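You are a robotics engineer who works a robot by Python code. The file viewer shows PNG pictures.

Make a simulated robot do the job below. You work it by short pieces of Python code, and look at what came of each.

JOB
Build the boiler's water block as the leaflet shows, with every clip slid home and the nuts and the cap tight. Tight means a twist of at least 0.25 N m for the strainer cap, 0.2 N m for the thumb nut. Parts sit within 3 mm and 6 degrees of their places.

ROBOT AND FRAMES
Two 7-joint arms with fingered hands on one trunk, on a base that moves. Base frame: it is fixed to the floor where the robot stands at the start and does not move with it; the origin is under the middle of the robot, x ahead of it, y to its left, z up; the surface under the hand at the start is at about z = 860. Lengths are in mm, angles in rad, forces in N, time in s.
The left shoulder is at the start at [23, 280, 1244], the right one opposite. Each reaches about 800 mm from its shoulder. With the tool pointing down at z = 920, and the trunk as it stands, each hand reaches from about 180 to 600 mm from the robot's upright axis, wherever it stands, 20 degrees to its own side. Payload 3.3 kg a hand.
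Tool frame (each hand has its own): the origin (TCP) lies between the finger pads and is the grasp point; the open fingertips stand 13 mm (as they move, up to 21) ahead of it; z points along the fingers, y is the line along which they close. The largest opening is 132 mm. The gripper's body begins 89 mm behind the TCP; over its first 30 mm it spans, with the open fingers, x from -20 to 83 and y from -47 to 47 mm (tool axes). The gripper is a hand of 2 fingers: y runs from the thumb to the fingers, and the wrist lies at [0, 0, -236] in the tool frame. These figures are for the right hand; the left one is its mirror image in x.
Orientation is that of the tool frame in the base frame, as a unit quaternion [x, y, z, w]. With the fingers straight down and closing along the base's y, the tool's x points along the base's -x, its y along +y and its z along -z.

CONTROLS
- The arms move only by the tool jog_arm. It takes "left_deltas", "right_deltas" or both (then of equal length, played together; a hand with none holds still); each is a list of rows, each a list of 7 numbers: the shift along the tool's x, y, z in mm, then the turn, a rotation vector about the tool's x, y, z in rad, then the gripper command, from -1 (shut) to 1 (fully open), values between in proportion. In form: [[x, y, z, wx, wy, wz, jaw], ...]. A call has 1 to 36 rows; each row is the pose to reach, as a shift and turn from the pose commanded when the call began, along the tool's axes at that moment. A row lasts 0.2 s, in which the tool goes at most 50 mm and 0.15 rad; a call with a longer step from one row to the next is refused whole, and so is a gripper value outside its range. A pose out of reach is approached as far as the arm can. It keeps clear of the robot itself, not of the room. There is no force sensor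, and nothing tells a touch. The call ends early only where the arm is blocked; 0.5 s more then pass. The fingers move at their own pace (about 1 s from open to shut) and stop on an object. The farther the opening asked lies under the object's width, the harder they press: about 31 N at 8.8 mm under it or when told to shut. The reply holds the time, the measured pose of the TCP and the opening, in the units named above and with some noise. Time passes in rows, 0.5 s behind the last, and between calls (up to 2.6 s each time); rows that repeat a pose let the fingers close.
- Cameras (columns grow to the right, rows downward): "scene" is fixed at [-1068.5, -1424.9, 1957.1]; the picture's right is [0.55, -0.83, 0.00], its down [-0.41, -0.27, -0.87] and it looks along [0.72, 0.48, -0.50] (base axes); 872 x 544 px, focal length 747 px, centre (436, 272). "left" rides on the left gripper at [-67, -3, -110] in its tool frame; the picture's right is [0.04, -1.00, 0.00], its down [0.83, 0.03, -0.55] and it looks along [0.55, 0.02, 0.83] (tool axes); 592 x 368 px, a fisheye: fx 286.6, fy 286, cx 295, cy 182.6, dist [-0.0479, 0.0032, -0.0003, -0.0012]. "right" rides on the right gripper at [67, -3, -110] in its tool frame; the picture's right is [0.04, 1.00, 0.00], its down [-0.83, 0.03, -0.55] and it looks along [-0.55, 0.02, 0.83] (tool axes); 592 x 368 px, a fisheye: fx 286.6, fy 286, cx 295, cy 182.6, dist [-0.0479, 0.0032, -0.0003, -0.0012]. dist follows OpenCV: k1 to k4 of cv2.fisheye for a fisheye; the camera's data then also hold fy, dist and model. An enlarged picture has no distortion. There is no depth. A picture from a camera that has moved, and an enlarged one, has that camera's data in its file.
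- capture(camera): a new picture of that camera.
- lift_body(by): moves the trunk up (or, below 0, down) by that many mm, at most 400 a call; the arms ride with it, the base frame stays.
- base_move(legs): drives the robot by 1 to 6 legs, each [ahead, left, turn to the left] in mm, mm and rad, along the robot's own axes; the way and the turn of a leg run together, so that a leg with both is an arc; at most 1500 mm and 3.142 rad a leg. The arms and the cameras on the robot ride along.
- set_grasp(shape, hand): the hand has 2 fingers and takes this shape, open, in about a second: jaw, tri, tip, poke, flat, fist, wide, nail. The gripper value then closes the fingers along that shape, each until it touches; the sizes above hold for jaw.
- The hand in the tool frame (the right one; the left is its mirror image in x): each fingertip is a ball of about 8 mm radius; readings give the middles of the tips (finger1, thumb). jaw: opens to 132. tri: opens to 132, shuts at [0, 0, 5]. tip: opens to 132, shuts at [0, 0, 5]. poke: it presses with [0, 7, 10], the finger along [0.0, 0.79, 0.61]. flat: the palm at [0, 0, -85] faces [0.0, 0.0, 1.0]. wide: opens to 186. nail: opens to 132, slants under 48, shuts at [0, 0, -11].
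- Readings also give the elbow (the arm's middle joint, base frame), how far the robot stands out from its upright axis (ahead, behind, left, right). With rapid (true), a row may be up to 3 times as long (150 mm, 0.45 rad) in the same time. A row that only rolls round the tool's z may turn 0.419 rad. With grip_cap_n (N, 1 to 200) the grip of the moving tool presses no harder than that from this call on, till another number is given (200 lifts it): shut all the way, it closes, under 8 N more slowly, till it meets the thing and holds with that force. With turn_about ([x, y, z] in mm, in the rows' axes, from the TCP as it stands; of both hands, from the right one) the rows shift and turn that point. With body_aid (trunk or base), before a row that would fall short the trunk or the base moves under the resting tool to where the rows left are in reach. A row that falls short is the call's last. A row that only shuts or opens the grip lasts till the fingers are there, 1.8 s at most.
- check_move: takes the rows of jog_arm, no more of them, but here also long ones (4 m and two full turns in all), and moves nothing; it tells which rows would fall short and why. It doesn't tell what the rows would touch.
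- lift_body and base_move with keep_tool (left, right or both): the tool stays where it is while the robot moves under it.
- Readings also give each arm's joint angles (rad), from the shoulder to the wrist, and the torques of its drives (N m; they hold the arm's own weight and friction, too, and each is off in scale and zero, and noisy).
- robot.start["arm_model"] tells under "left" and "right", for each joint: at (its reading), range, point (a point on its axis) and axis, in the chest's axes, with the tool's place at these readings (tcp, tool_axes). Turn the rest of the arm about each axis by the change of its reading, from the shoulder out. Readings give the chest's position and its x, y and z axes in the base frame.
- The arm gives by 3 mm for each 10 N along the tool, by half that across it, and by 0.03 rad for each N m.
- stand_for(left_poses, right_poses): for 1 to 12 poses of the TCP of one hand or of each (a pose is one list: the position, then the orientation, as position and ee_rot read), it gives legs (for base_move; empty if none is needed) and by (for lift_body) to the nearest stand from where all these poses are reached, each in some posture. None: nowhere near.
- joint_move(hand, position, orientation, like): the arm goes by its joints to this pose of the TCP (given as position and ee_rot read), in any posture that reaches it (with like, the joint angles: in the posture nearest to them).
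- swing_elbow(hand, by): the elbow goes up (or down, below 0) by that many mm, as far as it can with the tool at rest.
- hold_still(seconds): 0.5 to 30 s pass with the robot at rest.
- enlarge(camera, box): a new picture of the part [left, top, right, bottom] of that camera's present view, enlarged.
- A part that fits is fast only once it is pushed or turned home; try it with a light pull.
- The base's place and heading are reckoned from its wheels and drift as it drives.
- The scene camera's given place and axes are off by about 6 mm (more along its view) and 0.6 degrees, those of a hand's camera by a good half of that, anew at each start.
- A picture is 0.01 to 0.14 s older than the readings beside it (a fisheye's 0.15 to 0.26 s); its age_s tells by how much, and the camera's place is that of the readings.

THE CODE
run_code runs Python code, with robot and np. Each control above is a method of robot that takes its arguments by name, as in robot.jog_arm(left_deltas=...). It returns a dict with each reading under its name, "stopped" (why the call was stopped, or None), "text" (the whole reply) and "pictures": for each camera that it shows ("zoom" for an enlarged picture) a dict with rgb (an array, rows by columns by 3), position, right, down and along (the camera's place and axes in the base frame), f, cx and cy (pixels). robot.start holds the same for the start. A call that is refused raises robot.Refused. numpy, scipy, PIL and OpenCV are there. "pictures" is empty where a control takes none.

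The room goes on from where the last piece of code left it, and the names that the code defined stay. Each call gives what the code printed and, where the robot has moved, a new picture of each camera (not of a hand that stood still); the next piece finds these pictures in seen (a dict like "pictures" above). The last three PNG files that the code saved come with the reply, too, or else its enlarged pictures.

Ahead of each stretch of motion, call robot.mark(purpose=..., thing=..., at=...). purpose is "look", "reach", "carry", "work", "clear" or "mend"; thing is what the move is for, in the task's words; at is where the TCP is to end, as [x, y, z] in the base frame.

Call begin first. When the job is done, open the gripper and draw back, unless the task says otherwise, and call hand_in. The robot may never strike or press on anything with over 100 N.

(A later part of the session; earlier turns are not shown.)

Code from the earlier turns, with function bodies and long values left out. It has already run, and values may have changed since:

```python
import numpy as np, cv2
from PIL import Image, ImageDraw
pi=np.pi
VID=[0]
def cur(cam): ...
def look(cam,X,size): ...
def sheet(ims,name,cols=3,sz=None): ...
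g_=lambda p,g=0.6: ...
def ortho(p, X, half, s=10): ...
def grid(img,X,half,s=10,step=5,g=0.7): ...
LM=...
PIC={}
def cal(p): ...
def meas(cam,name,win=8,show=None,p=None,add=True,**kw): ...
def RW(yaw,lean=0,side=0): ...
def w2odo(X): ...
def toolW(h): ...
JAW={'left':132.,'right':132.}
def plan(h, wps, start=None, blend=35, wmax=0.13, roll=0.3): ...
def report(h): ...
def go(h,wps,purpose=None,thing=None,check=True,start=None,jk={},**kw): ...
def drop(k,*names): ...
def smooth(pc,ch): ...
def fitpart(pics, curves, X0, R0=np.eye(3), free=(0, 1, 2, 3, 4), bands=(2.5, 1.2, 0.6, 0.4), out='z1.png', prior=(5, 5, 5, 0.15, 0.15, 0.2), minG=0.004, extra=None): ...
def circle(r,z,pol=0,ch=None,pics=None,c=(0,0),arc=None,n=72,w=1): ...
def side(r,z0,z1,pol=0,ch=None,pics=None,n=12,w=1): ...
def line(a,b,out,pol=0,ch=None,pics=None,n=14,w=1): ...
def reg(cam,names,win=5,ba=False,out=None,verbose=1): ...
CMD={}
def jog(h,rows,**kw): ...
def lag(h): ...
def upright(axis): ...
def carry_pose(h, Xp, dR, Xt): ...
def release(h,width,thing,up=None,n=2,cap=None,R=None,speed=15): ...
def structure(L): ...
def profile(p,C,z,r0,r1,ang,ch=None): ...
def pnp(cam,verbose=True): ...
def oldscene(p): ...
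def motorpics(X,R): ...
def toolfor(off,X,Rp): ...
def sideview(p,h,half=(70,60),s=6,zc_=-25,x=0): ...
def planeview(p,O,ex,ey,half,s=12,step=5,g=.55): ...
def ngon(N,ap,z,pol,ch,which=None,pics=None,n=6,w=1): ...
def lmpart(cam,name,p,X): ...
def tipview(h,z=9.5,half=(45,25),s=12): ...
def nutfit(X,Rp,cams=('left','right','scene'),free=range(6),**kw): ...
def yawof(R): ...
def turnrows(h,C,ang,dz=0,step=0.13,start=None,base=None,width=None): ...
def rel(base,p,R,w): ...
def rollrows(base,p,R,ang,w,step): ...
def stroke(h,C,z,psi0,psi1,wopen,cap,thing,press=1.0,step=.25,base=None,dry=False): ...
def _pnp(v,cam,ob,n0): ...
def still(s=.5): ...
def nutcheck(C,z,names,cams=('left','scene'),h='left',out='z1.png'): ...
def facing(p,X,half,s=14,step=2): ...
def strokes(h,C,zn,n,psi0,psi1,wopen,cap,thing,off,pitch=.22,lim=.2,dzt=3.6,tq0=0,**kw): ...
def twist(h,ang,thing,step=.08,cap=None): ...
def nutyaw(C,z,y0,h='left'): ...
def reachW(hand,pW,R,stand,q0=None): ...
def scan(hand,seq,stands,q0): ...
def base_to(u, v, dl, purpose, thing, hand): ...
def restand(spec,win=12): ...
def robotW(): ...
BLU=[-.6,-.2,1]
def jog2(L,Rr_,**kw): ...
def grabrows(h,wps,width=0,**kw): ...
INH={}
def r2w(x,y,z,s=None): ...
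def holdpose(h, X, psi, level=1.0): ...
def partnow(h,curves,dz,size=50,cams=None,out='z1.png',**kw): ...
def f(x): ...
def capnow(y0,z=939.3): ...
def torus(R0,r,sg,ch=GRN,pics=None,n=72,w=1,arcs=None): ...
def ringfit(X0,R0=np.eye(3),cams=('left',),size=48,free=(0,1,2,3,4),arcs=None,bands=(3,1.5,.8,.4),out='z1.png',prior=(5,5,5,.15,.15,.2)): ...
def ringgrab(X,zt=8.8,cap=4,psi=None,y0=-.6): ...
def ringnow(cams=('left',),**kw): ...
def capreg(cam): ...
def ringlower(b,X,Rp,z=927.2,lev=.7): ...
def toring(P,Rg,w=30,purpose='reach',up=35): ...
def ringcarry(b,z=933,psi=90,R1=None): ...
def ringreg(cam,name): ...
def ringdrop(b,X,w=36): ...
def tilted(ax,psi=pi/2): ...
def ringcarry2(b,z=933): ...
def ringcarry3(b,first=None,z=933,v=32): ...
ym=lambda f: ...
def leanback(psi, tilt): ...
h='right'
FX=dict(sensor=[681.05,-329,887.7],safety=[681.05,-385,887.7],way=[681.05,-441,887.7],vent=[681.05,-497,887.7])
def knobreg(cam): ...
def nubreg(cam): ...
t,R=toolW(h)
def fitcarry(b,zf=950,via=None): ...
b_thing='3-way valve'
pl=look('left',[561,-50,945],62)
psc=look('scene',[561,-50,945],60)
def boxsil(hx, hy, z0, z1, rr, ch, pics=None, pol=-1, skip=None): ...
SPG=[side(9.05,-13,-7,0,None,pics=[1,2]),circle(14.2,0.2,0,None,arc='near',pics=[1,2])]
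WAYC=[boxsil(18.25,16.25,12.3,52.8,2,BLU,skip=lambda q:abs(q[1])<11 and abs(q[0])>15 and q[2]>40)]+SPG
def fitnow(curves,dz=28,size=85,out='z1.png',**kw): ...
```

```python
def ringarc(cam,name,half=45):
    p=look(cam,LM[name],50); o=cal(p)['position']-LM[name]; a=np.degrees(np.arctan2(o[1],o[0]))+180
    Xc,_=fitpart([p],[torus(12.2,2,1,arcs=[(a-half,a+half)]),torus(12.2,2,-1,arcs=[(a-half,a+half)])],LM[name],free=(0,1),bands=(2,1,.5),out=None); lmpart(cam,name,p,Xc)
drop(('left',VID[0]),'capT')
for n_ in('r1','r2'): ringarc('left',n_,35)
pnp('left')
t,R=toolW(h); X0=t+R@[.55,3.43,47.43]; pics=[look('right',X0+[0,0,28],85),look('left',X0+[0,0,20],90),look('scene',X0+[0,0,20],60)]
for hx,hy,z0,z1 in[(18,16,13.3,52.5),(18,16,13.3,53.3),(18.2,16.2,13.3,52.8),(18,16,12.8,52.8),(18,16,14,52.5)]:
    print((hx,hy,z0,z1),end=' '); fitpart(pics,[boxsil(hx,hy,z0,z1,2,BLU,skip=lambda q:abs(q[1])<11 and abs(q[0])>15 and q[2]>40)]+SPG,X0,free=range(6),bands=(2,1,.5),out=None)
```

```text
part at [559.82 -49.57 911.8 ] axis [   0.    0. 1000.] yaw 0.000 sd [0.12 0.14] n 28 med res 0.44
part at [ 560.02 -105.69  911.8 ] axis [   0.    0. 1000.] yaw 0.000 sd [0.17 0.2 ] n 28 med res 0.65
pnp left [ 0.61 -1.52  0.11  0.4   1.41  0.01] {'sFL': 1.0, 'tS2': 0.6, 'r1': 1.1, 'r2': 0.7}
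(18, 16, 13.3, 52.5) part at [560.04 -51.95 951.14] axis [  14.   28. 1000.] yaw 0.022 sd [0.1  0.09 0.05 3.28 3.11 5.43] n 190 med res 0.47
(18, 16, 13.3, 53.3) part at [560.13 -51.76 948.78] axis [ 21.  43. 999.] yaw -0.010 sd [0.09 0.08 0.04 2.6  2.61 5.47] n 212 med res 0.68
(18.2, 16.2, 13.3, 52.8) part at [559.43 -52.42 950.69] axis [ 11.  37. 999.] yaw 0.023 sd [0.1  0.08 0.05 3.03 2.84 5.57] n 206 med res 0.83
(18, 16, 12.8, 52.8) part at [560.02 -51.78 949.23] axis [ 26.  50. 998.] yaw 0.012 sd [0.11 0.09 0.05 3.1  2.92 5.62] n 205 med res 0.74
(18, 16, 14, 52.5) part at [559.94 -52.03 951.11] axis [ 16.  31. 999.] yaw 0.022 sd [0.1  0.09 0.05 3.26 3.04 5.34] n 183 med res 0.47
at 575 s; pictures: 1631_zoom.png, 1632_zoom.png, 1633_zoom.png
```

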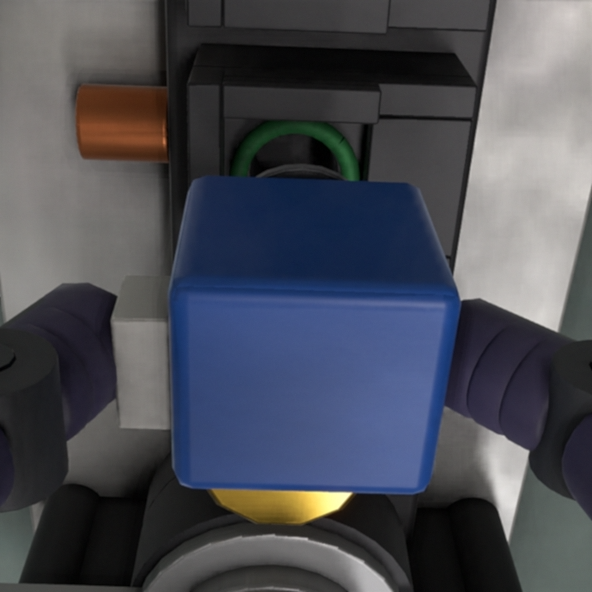

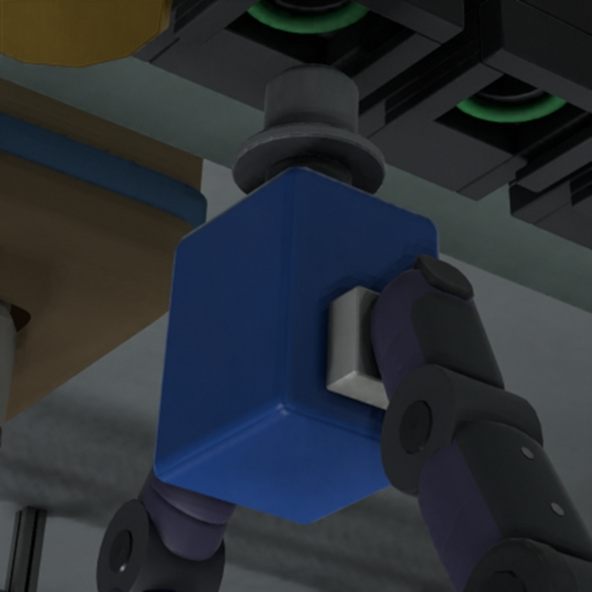

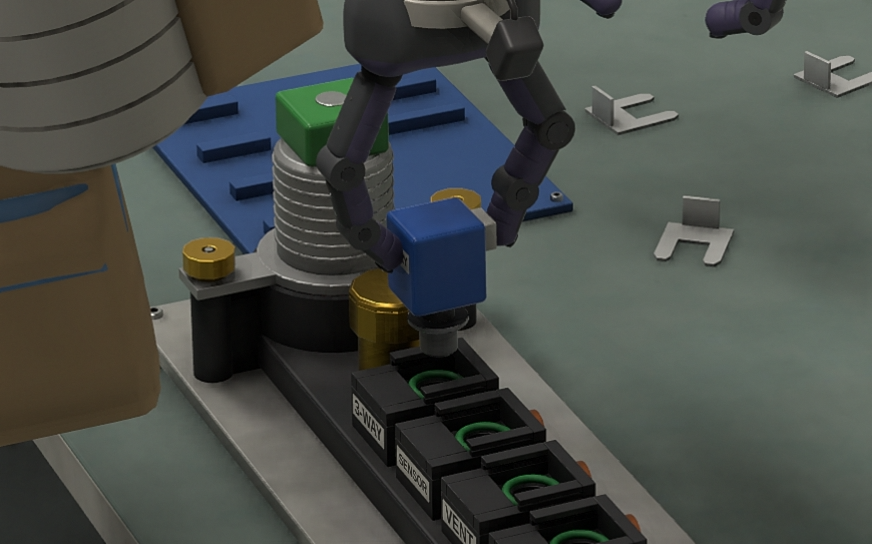

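```python
meas('right','studN',win=3); pnp('right'); t,R=toolW(h); print(t)
p=look('right',[561,-62,935],55); pc=cal(p)
sheet([grid(ortho(cal(look('right',[561,-80,920],110)),[561,-80,923.5],40,s=8),[561,-80,923.5],40,s=8,g=.45),grid(ortho(pc,[561,-55,952],20,s=16),[561,-55,952],20,s=16,step=2,g=.45),grid(ortho(cal(pics[0]),[561,-50,1001],26,s=12),[561,-50,1001],26,s=12,step=2)],'z1.png',3)
```

```text
pnp right [-0.52  0.44  0.1   0.7   0.89 -1.18] {'r2': 0.1, 'studF': 0.1, 'studN': 0.1}
[564.68 -50.6  997.39]
at 575 s; pictures: z1.png
```

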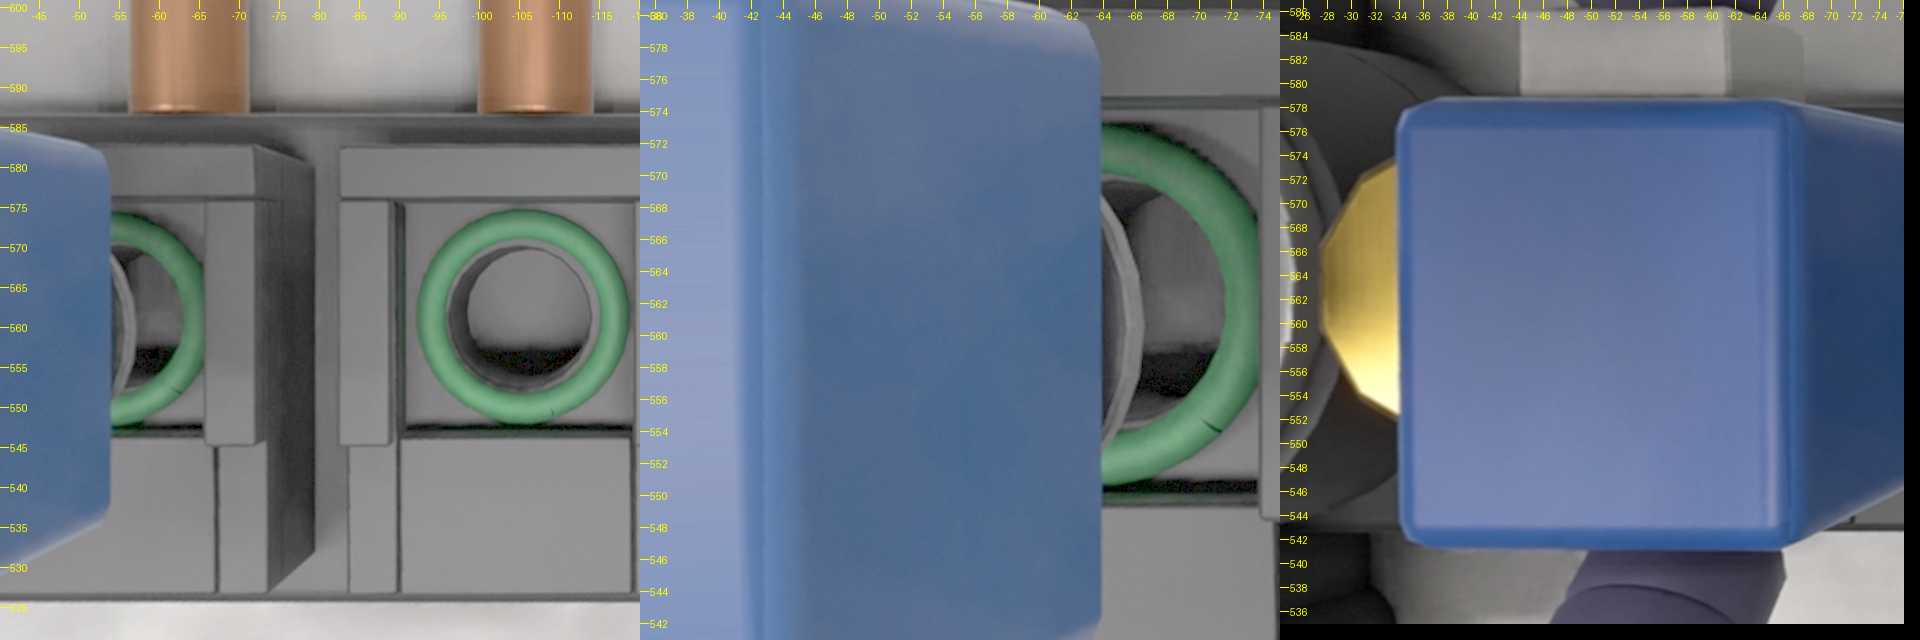

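```python
t,R=toolW(h); Xe=np.array([560.6,-51.35,950.0]); dR=upright(np.array([.004,.014,1])/np.linalg.norm([.004,.014,1]))
INH[h]=(R.T@(Xe-t),R.T@dR.T)
P,Rn=carry_pose(h,Xe,dR,[561,-50,940]); P2=P-[0,0,11]
go(h,[(P,Rn,None,6),(P2,None,None,5)],'carry',b_thing,blend=2); still()
ringreg('right','r2'); reg('right',['studN','studF'],win=3); lag(h)
def flangeview(b,zf,out='z1.png'):
    B=LM[b]; p=look('right',[B[0],B[1]-12,zf-5],55); pl=look('left',[B[0],B[1],zf],62); psc=look('scene',[B[0],B[1],zf],60)
    sheet([grid(ortho(cal(p),[B[0],B[1]-5,zf+2.3],20,s=15),[B[0],B[1]-5,zf+2.3],20,s=15,step=2,g=.45),facing(pl,[B[0],B[1],zf],(21,21),s=14),facing(psc,[B[0],B[1],zf],(21,21),s=14)],out,3)
    for p in(pl,psc):
        o=cal(p)['position']; d=(np.array(B)-o)*[1,1,0]; d/=np.linalg.norm(d); ex=np.array([d[1],-d[0],0]); print(ex,ex@[B[0],B[1],0])
reg('left',['sFL','tS2','sFR']); flangeview('b1',929)
```

```text
6 rows; aim [564.9  -49.91 976.41]
right at [565.51 -50.57 975.2 ] yaw 1.571 z axis [   10.    10. -1000.] width 40.7 tips [[0.2, 29.6, 5.2], [-0.7, -27.5, 4.6]] q [1.796, -0.281, -1.854, 1.504, -1.234, 0.215, 0.244] tq [12.15, 2.38, 4.6, -1.25, 0.08, -0.11, 0.06] t 576.9
part at [ 561.29 -104.62  911.8 ] axis [   0.    0. 1000.] yaw 0.000 sd [0.02 0.02] n 144 med res 0.56
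studN [-0.05  0.35] r2.00 q0.07  | studF [0.15 0.13] r2.00 q0.04  | 
pnp right [-0.26  0.16 -0.22 -0.17 -0.98 -0.1 ] {'r2': 0.1, 'studN': 0.2, 'studF': 0.2}
toolW [565.08 -49.82 975.88] z [   10.     9. -1000.] read [565.48 -50.71 975.1 ]
actual-commanded [-0.58  1.69  0.27] [-3.22 -1.6  -0.16]
sFL [0.1  1.22] r2.37 q0.00  | tS2 [-0.14  1.41] r1.66 q0.00  | sFR [0.57 2.42] r2.10 q0.06  | 
pnp left [ 0.37 -1.11  0.09 -1.16  1.13 -0.55] {'sFL': 0.5, 'tS2': 0.5, 'sFR': 0.1}
toolW [ 736.53   73.47 1014.76] z [ -90.  -76. -993.] read [ 735.63   72.96 1015.7 ]
elev 32.319787334098166
elev 28.829969534297625
[-0.59  0.8   0.  ] -373.2283138392816
[ 0.92 -0.39  0.  ] 536.0533650555108
at 577 s; pictures: scene, right, z1.png
```

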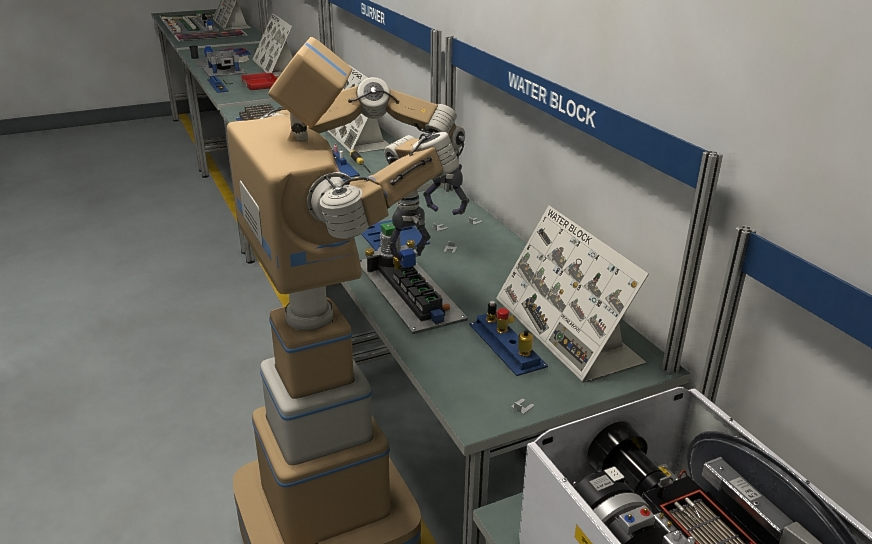

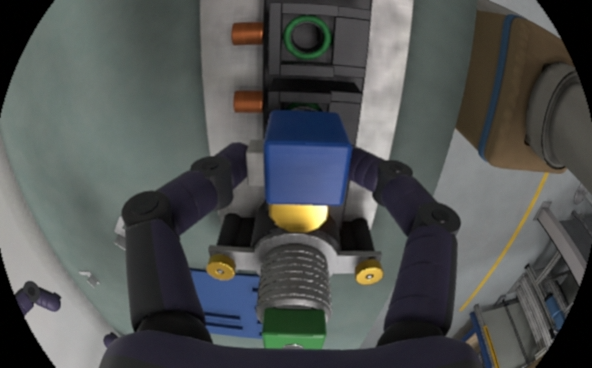

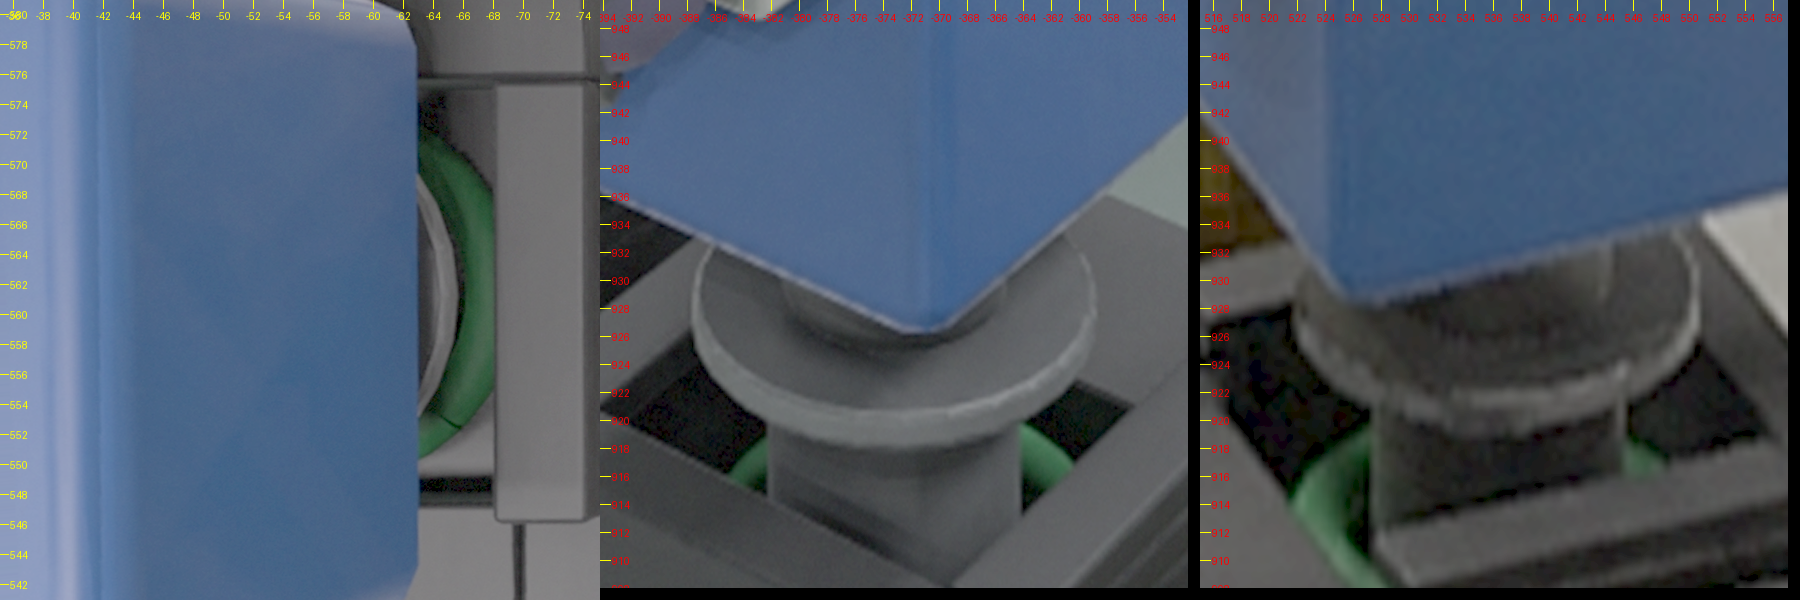

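```python
t,R=toolW(h); X=t+R@INH[h][0]; print(X)
go(h,[(t+[0,.15,913.7-X[2]-1.5],None,None,4)],'carry',b_thing); still()
ringreg('right','r2'); reg('right',['studN','studF'],win=3); lag(h); t,R=toolW(h); print('flange',t+R@INH[h][0])
reg('left',['sFL','tS2','sFR']); flangeview('b1',918)
```

```text
[561.25 -50.06 928.47]
7 rows; aim [565.08 -49.67 959.61]
right at [565.53 -49.85 961.8 ] yaw 1.571 z axis [   10.    10. -1000.] width 40.9 tips [[-0.7, 28.1, 5.3], [-0.7, -27.5, 4.6]] q [1.765, -0.288, -1.88, 1.487, -1.215, 0.19, 0.236] tq [10.4, 1.66, 3.22, -0.59, -0.03, -0.01, 0.04] t 578.9
part at [ 561.32 -104.76  911.8 ] axis [   0.    0. 1000.] yaw 0.000 sd [0.02 0.02] n 144 med res 0.68
studN [ 0.08 -0.94] r2.00 q0.04  | studF [-0.46 -0.99] r2.00 q0.03  | 
pnp right [-0.28  0.09  0.38  0.73 -0.99 -1.6 ] {'r2': 0.1, 'studN': 0.2, 'studF': 0.2}
toolW [565.51 -49.3  962.11] z [    9.    10. -1000.] read [565.53 -49.85 961.8 ]
actual-commanded [-0.13  2.    2.77] [-2.85 -0.97 -0.51]
flange [561.64 -49.52 914.7 ]
sFL [0.05 1.21] r2.37 q0.00  | tS2 [-0.2   1.38] r1.66 q0.00  | sFR [0.52 2.4 ] r2.10 q0.05 DROPPED | 
pnp left [ 0.21 -1.12  0.24 -1.63  0.44 -1.71] {'sFL': 0.1, 'tS2': 0.1}
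toolW [ 736.15   73.47 1014.8 ] z [ -90.  -76. -993.] read [ 735.5    72.99 1015.7 ]
elev 33.864553636975074
elev 29.08860842866396
[-0.59  0.8   0.  ] -373.52508294645577
[ 0.92 -0.39  0.  ] 536.0533650555108
at 579 s; pictures: scene, right, z1.png
```

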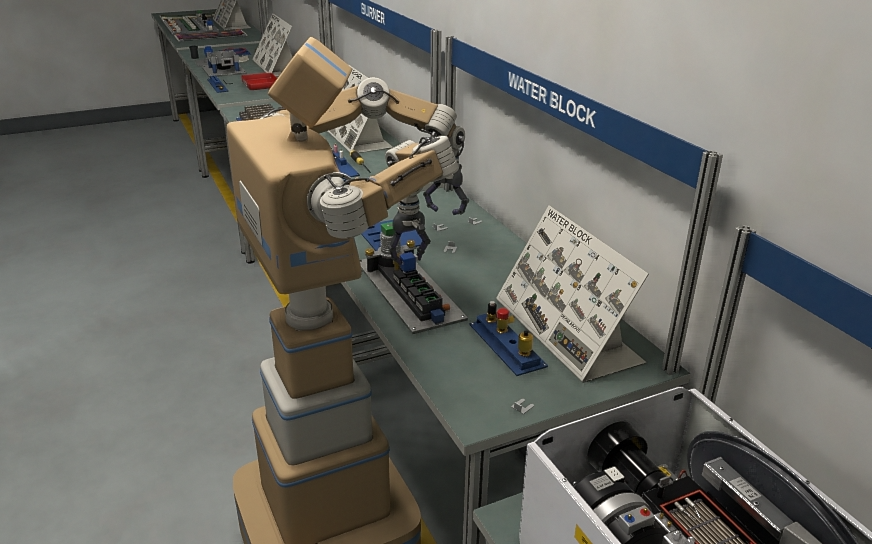

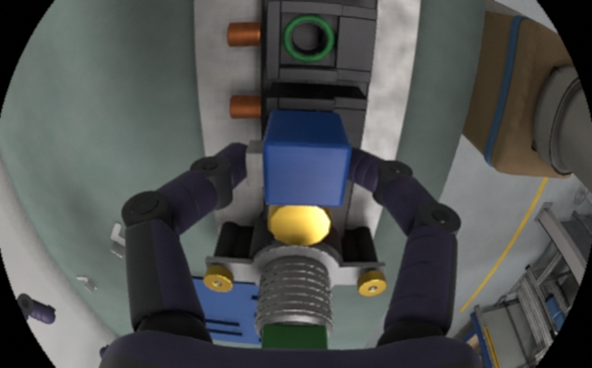

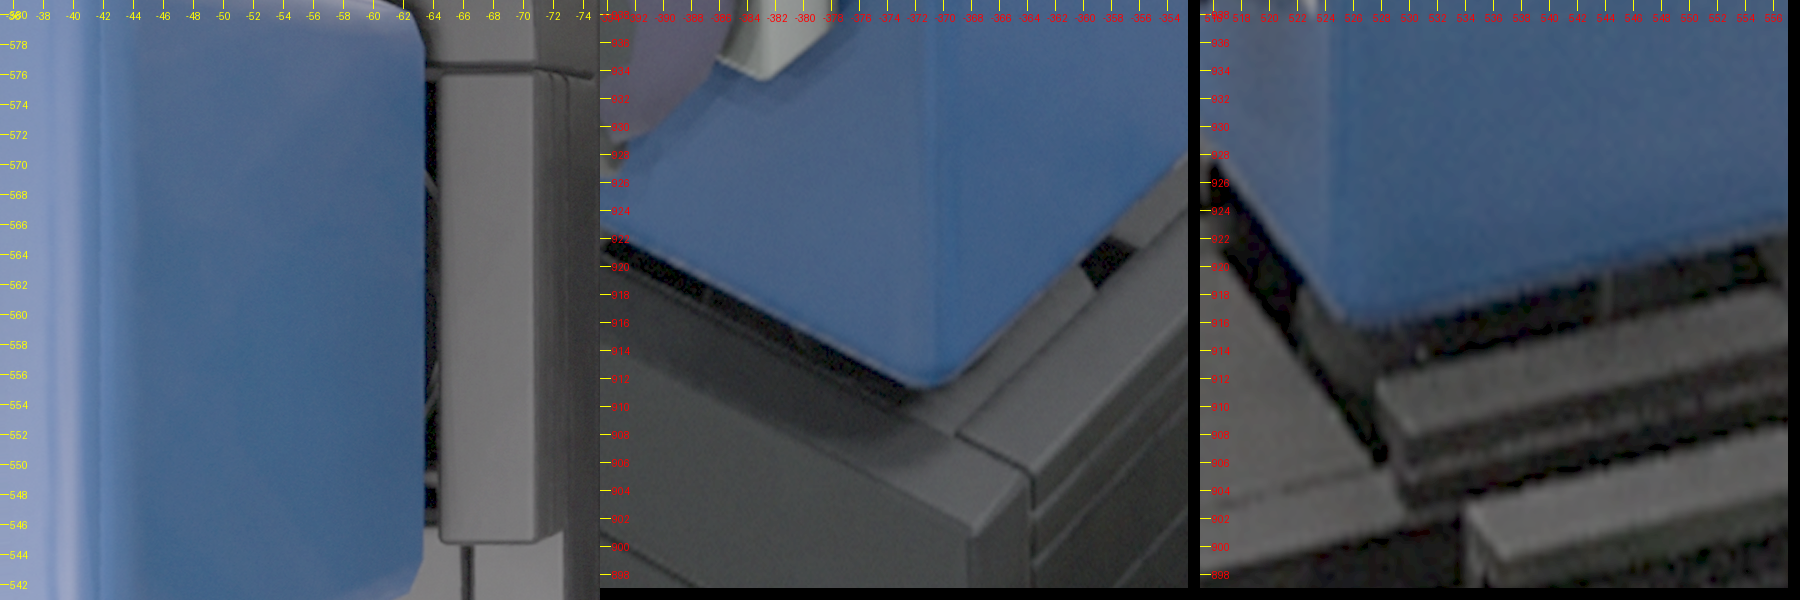

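```python
WAYC=[boxsil(18,16,13.4,52.6,2,BLU,skip=lambda q:abs(q[1])<11 and abs(q[0])>15 and q[2]>40)]
def seatfit(curves,b,z=913.7,free=range(6),cams=('right','left','scene'),out=None,dz=30):
    X0=np.array([LM[b][0],LM[b][1],z]); return fitpart([look(c,X0+[0,0,dz],85 if c!='scene' else 60) for c in cams],curves,X0,free=free,bands=(2,1,.5),out=out)
seatfit(WAYC,'b1')
go(h,[(t+[0,-.3,-2.3],None,None,1.5)],'work',b_thing); still(); lag(h)
ringreg('right','r2'); reg('right',['studN','studF'],win=3); reg('left',['sFL','tS2','sFR']); seatfit(WAYC,'b1',out='z1.png')
```

```text
part at [560.69 -50.32 912.41] axis [  -8.    6. 1000.] yaw 0.001 sd [0.14 0.16 0.06 6.1  3.99 4.41] n 85 med res 0.48
3 rows; aim [565.51 -49.6  959.81]
right at [565.22 -49.92 961.  ] yaw 1.567 z axis [    9.    13. -1000.] width 41.0 tips [[-0.6, 28.7, 4.3], [-0.7, -27.5, 4.6]] q [1.761, -0.29, -1.881, 1.484, -1.215, 0.19, 0.232] tq [8.84, 0.76, 2.34, -0.72, 0.09, -0.15, 0.03] t 580.1
actual-commanded [0.4  2.05 4.58] [ 0.48 -1.57 -2.02]
part at [ 562.43 -104.37  911.8 ] axis [   0.    0. 1000.] yaw 0.000 sd [0.02 0.02] n 144 med res 0.84
studN [0.71 1.66] r2.00 q0.07 DROPPED | studF [1.75 1.66] r2.00 q0.07  | 
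pnp right [-1.04  0.13 -0.77 -1.19  1.31  0.22] {'r2': 0.1, 'studF': 0.1}
toolW [565.65 -49.16 961.41] z [    9.    12. -1000.] read [565.22 -49.92 961.  ]
sFL [0.09 1.17] r2.37 q0.00  | tS2 [-0.17  1.35] r1.66 q0.00  | sFR [0.55 2.45] r2.08 q0.08 DROPPED | 
pnp left [ 0.19 -1.1   0.25 -1.6   0.47 -1.73] {'sFL': 0.1, 'tS2': 0.1}
toolW [ 735.95   73.4  1014.79] z [ -90.  -76. -993.] read [ 735.33   72.89 1015.7 ]
part at [561.08 -51.18 912.52] axis [-20.  51. 999.] yaw -0.005 sd [0.15 0.13 0.06 4.56 4.04 4.78] n 86 med res 0.54
at 581 s; pictures: scene, z1.png
```

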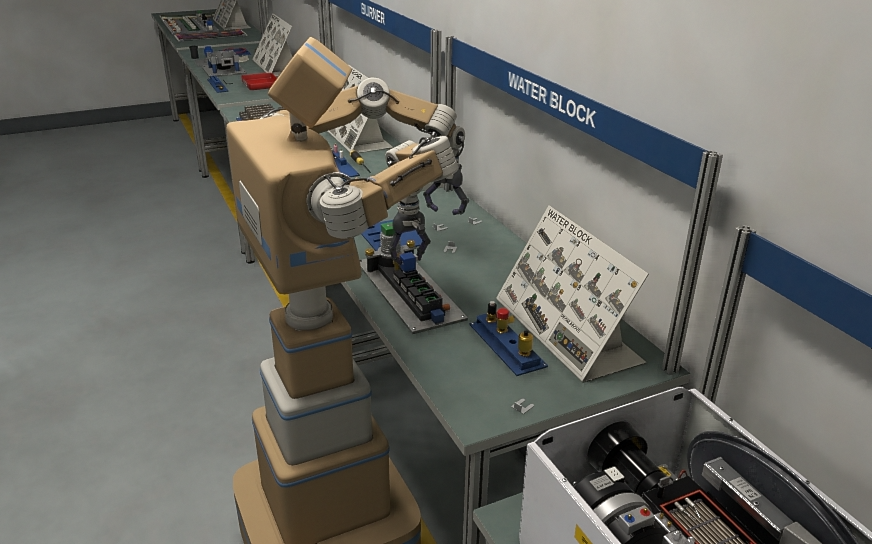

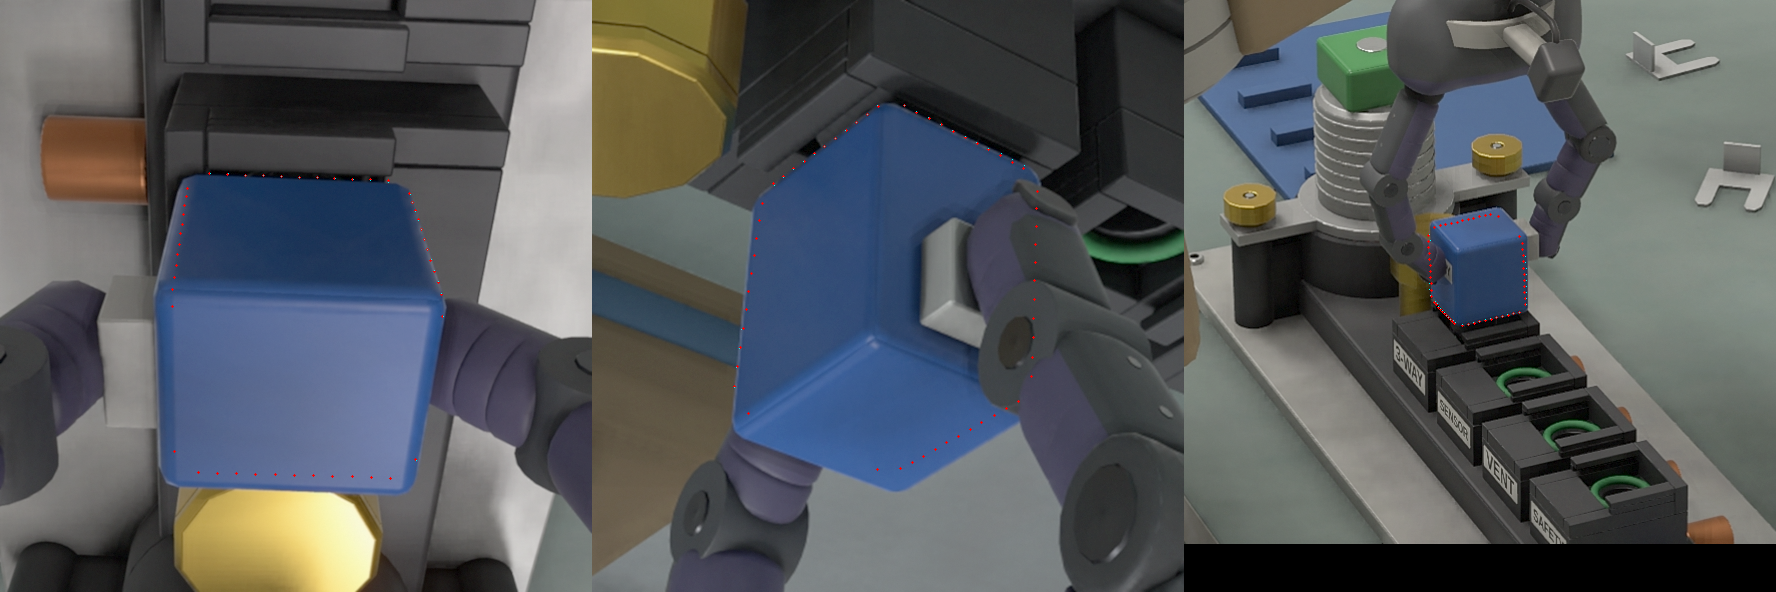

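```python
import inspect
print({k:np.round(v,2) for k,v in LM.items()})
B=LM['b1']
sheet([look('right',[B[0],B[1],925],110),look('left',[B[0],B[1],925],110),look('scene',[B[0],B[1],925],110)],'z1.png',3,sz=420)
```

```text
{'sNR': array([ 489.07, -259.  ,  870.69]), 'sFR': array([ 632.97, -258.99,  870.69]), 'sNL': array([489.07, 150.95, 870.69]), 'sFL': array([632.96, 150.96, 870.69]), 'tS1': array([567.97, 388.72, 866.75]), 'tS2': array([733.8 , 192.81, 866.75]), 'rS1': array([ 643.01, -295.99,  866.66]), 'rim': array([561.  ,  81.  , 917.01]), 'brass': array([561.01,   5.96, 929.61]), 'studN': array([495.02,  81.  , 937.65]), 'studF': array([627.  ,  81.  , 937.65]), 'shaft': array([560.99,  81.01, 907.36]), 'imp': array([686.18, 236.92, 887.46]), 'b1': array([560.99, -50.04, 909.53]), 'b2': array([ 561.  , -104.04,  909.53]), 'b3': array([ 561.  , -158.04,  909.53]), 'b4': array([ 560.99, -212.04,  909.53]), 'g2': array([596.4, 269. , 873.7]), 'g3': array([602.14, 317.93, 873.7 ]), 'g4': array([608.49, 365.28, 870.86]), 'hub': array([561.17,  81.33, 914.57]), 'nut1': array([620.23, 452.07, 871.51]), 'nut2': array([914.33,  88.89, 871.33]), 'str': array([831.18,  32.21, 885.63]), 'turb': array([ 449.2 , -523.85,  877.3 ]), 'cap': array([ 535.92, -350.87,  877.25]), 'capT': array([561.  ,   6.  , 939.55]), 'r1': array([560.9 , -49.05, 911.8 ]), 'r2': array([ 561.2, -104.5,  911.8]), 'r3': array([ 561.2, -157.6,  911.8]), 'r4': array([ 560.3, -211.1,  911.8]), 'knob': array([ 681. , -497. ,  949.5]), 'nub': array([ 681.1, -328.9,  939.1])}
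at 581 s; pictures: none, as the robot has not moved
```

View z1.png

```text
The path z1.png is not an absolute path, it should start with `/`. Maybe you meant /z1.png?
```

```python
B=LM['b1']
sheet([look('right',[B[0],B[1],925],110),look('left',[B[0],B[1],925],110),look('scene',[B[0],B[1],925],110)],'z1.png',3,sz=400)
import os; print(os.getcwd())
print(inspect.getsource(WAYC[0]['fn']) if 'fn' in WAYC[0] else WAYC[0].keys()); print(len(WAYC))
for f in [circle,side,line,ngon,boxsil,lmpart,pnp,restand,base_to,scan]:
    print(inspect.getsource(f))
```

```text
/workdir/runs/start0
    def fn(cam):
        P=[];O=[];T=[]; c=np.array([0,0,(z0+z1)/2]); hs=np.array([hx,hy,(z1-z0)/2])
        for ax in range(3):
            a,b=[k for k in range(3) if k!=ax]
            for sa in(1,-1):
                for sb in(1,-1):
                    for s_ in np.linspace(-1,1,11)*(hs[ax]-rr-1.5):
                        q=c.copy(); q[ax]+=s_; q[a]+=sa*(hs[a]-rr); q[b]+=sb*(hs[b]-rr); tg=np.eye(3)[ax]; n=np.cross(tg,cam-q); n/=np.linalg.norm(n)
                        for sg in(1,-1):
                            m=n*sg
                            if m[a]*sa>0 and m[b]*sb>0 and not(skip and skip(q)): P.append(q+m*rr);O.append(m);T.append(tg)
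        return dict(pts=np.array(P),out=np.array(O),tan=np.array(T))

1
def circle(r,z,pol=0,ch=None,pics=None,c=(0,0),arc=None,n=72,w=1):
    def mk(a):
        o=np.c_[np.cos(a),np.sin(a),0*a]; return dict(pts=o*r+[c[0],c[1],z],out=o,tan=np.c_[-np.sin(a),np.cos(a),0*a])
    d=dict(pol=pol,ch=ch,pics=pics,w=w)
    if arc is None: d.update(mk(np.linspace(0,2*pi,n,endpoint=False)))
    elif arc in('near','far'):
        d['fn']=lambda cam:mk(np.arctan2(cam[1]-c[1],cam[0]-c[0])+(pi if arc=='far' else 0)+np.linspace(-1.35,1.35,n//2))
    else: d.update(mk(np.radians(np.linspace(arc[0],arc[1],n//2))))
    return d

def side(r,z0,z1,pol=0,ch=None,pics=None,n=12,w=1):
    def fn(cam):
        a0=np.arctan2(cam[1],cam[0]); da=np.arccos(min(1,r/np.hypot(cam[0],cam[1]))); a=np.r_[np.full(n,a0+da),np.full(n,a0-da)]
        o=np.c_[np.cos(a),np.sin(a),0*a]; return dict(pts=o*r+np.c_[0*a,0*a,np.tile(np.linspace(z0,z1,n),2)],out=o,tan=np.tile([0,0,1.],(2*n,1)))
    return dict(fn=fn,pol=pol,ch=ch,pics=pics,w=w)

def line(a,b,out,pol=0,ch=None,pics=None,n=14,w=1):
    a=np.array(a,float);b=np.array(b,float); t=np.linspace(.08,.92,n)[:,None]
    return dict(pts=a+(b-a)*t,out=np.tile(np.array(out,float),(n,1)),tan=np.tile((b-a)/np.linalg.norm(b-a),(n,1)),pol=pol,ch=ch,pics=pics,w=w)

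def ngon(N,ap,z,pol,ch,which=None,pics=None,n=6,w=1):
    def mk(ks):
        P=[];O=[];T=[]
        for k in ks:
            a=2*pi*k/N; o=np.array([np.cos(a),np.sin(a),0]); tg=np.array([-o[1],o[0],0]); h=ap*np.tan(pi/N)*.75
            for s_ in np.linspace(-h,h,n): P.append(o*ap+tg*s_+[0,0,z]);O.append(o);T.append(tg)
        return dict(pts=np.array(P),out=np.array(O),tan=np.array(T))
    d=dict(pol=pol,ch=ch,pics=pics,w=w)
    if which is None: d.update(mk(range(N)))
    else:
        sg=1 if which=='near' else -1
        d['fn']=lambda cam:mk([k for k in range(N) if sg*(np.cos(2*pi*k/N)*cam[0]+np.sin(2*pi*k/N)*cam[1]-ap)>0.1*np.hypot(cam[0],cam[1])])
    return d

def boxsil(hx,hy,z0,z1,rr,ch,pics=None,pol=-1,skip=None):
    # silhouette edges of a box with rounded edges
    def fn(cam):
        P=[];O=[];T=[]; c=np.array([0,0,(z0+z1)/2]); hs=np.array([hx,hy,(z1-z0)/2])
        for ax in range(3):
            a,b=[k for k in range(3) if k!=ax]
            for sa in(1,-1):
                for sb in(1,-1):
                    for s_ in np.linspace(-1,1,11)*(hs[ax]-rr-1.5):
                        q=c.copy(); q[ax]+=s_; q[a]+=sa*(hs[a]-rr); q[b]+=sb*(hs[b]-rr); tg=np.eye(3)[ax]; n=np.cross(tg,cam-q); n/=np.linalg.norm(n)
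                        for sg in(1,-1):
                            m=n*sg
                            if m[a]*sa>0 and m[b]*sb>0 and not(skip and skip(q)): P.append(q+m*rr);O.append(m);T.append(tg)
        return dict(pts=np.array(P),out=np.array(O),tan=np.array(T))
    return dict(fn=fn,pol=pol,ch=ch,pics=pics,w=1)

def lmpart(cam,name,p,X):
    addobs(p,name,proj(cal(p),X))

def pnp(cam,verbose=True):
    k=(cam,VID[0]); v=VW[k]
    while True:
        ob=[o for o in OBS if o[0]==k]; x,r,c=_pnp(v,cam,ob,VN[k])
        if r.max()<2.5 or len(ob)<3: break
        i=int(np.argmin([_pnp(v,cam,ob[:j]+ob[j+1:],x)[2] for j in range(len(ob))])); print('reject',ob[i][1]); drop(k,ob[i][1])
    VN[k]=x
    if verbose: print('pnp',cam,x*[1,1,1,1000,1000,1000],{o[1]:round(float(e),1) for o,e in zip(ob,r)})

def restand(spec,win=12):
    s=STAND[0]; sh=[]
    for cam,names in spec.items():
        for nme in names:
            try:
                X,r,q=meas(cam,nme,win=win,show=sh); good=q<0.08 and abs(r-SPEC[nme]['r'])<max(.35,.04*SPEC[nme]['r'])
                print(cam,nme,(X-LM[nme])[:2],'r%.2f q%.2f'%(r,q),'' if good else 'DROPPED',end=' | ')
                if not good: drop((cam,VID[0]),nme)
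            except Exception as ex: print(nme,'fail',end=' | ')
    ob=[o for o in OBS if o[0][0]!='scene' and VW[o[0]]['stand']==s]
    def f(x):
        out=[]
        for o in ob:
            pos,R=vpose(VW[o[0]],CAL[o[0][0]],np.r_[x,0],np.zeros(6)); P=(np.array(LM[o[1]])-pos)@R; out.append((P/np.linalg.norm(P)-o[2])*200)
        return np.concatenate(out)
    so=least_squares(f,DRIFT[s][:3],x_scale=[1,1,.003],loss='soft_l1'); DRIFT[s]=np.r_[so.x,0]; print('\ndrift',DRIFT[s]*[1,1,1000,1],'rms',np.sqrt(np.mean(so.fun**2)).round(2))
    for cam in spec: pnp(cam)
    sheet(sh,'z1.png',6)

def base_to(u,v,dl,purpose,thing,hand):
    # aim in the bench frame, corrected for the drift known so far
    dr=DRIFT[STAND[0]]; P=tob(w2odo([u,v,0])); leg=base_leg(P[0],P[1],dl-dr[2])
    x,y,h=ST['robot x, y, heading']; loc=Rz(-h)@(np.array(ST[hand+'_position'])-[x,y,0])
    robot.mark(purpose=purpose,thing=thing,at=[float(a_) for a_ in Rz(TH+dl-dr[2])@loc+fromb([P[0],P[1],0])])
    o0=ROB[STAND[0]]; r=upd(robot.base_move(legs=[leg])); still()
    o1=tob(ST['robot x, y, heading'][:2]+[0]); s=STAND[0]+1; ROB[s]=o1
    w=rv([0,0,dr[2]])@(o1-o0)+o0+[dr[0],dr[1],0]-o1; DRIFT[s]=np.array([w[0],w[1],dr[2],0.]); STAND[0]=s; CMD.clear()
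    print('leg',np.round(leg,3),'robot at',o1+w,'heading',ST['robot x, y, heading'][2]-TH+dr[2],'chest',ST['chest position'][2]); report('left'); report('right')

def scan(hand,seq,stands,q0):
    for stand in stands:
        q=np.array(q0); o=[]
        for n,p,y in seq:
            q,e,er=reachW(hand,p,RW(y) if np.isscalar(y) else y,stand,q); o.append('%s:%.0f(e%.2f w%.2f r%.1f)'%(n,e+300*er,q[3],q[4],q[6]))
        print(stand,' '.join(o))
at 581 s; pictures: z1.png
```

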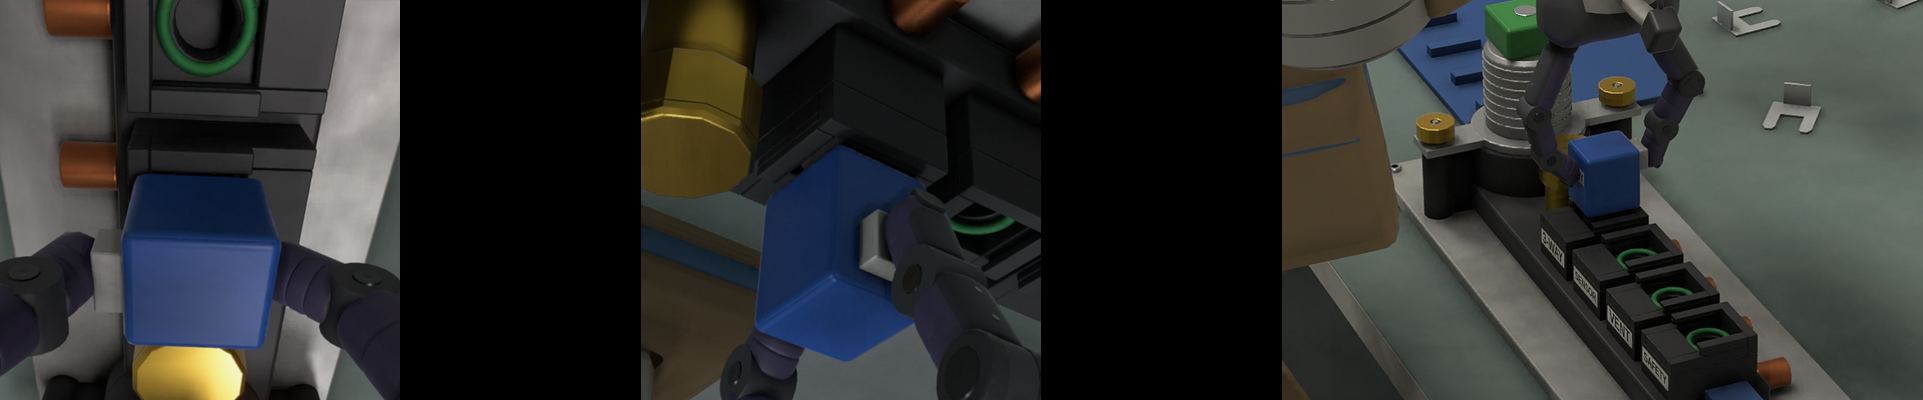

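```python
print(list(PIC.keys()))
import glob; print(sorted(glob.glob('*.png')))
p=cur('scene'); Image.fromarray(p['rgb']).save('z2.png')
pl=look('scene',[790,-410,1000],480); Image.fromarray(pl['rgb']).save('z1.png')
```

```text
[('left', 1, 'sNL'), ('left', 1, 'sFL'), ('left', 1, 'tS1'), ('left', 1, 'studN'), ('left', 1, 'studF'), ('left', 1, 'shaft'), ('left', 1, 'imp'), ('left', 1, 'brass'), ('right', 1, 'sNR'), ('right', 1, 'sFR'), ('right', 1, 'sNL'), ('right', 1, 'rS1'), ('right', 1, 'tS2'), ('right', 1, 'studN'), ('right', 1, 'studF'), ('right', 1, 'brass'), ('scene', 1, 'sNR'), ('scene', 1, 'sFR'), ('scene', 1, 'sNL'), ('scene', 1, 'tS1'), ('scene', 1, 'tS2'), ('scene', 1, 'rS1'), ('scene', 1, 'studF'), ('scene', 1, 'shaft'), ('tip', 'left', 'left', 0), ('tip', 'left', 'left', 1), ('tip', 'right', 'left', 1), ('tip', 'right', 'right', 0), ('tip', 'right', 'right', 1), ('tip', 'left', 'right', 0), ('left', 1, 'red'), ('left', 1, 'g1'), ('left', 1, 'g2'), ('left', 1, 'g3'), ('left', 1, 'g4'), ('left', 1, 'nut1'), ('left', 1, 'motor'), ('E', 'left', 's1'), ('E', 'left', 's2'), ('E', 'left', 'brassin'), ('E', 'left', 'nut2'), ('E', 'left', 'clip1'), ('E', 'left', 'clip2'), ('E', 'left', 'clip3'), ('E', 'right', 'turb'), ('E', 'right', 'cap'), ('E', 'right', 'clip4'), ('E', 'right', 'f1'), ('E', 'right', 'f2'), ('E', 'right', 'f3'), ('E', 'right', 'f4'), ('E', 'right', 'str'), ('E', 'right', 'nut2'), ('E2', 'clip2'), ('E2', 'str'), ('E3', 'clip1'), ('F', 'clip2'), ('F', 'clip3'), ('F', 'g1'), ('F', 'g2'), ('F', 'f1'), ('G', 'g1'), ('G', 'g2'), ('G', 'g3'), ('G', 'f1'), ('G', 'f2'), ('G', 'f3'), ('G', 'f4'), ('G', 'clip1'), ('G', 'clip2'), ('G', 'clip3'), ('H', 'g4'), ('H', 'g3'), ('H', 'g2'), ('I', 's1'), ('I', 's2'), ('J', 's1'), ('J', 's2'), ('K', 'g5'), ('K', 'clip1'),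 ('K', 'clip2'), ('K', 'clip3'), ('L', 'g6'), ('M', 'g6'), ('M', 'clip2'), ('M', 'clip3'), ('M', 'f1'), ('M', 'f2'), ('M', 'f3'), ('M', 'f4'), ('N', 'clip2'), ('O', 'f1'), ('O', 'f2'), ('S', 'f1'), ('S', 'f2'), ('S', 'f3'), ('S', 'f4'), ('P', 'f3')]
['leaf.png', 'leaf2.png', 'z1.png', 'z2.png', 'z3.png']
at 581 s; pictures: z2.png, z1.png
```

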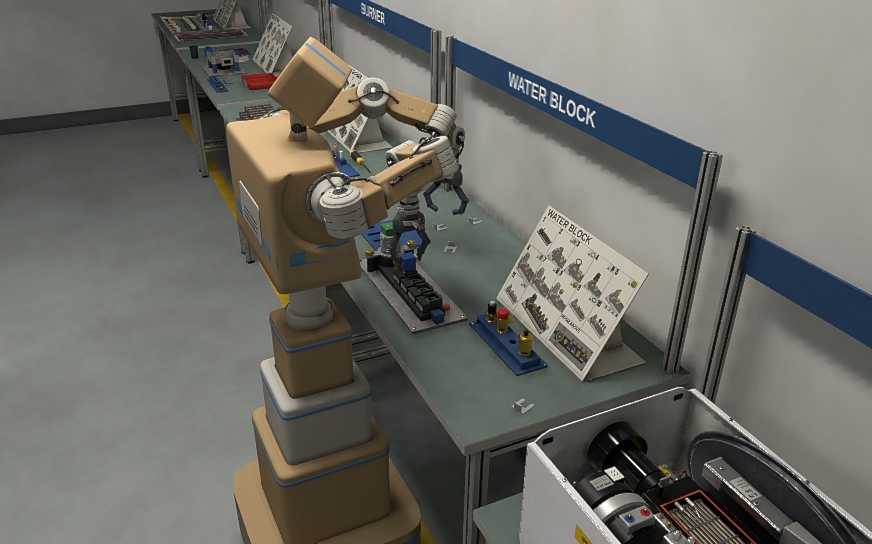

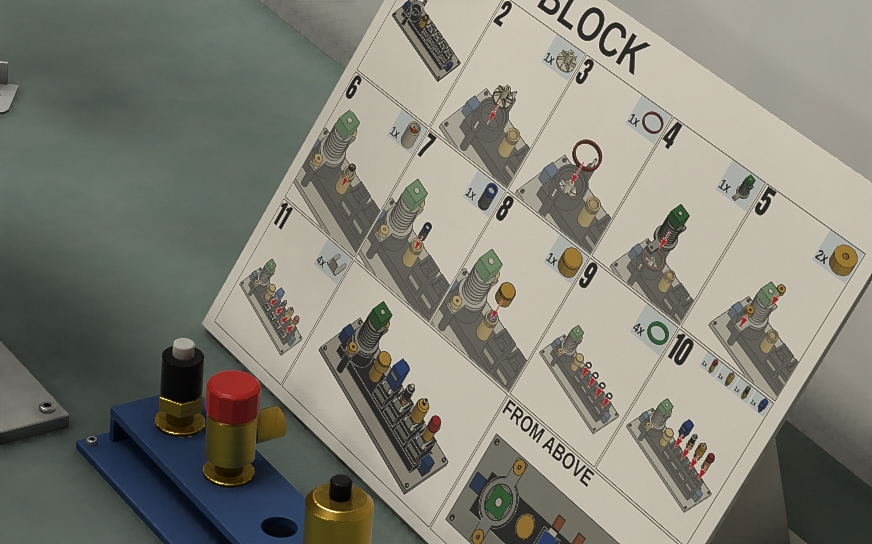

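```python
h='right'
t,R=toolW(h); base=CMD[h]
rows=[rel(base,t+[0,-0.5,-0.6],R,0),rel(base,t+[0,0,0],R,58),rel(base,t,R,58)]
robot.mark(purpose='clear',thing='3-way valve',at=[float(x) for x in w2odo(t+[0,0,40])])
JAW[h]=58
r2,poses=plan(h,[(t+[0,0,34],None,None,14)],start=(t,R))
rows+= [rel(base,p,R_,w) for p,R_,w in poses]
jog(h,rows); report(h)
S=np.array(FX['sensor'])
go(h,[([600,-140,1005],RW(pi/2),50,42),([S[0]+0.4,S[1]-0.4,985],None,44,42),([S[0]+.4,S[1]-.4,955.5],None,None,16)],'reach','sensor',blend=[40,20]); still()
reg('right',['sFR','rS1']); nubreg('right'); pnp('right'); print(toolW(h))
sheet([look('right',S+[0,0,35],90),look('left',LM['b1']+[0,0,25],100),look('scene',LM['b1']+[0,0,25],100)],'z1.png',3,sz=400)
```

```text
right at [565.53 -48.54 996.  ] yaw 1.567 z axis [   10.    10. -1000.] width 58.4 tips [[0.5, 36.8, 5.1], [-0.8, -38.5, 4.4]] q [1.866, -0.283, -1.845, 1.518, -1.222, 0.276, 0.265] tq [11.54, 1.88, 4.04, -1.83, 0.0, 0.01, -0.02] t 583.0
11 rows; aim [ 681.45 -329.4   955.5 ]
right at [ 682.29 -327.97  954.6 ] yaw 1.571 z axis [    0.     0. -1000.] width 45.6 tips [[-0.5, 30.1, 5.2], [-0.9, -31.4, 3.7]] q [1.834, 0.457, -2.147, 1.613, -1.1, 0.208, -0.414] tq [14.39, -0.69, 4.32, -1.48, -0.1, -0.01, 0.07] t 586.1
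sFR [ 0.89 -0.34] r2.37 q0.00  | rS1 [ 0.85 -0.18] r1.63 q0.01  | 
pnp right [-0.54 -0.11  0.38  0.51  0.83  0.47] {'sFR': 0.2, 'rS1': 0.2}
toolW [ 680.9  -326.98  954.4 ] z [   -1.     0. -1000.] read [ 681.79 -326.99  953.8 ]
part at [ 681.04 -328.72  939.1 ] axis [   0.    0. 1000.] yaw 0.000 sd [0.02 0.02] n 36 med res 0.14
pnp right [-0.43 -0.39  0.31  1.5   1.53 -0.  ] {'sFR': 0.1, 'rS1': 0.1, 'nub': 0.2}
(array([ 680.96, -327.15,  954.4 ]), array([[ 0., -1., -0.],
       [-1., -0.,  0.],
       [-0.,  0., -1.]]))
at 587 s; pictures: scene, right, z1.png
```

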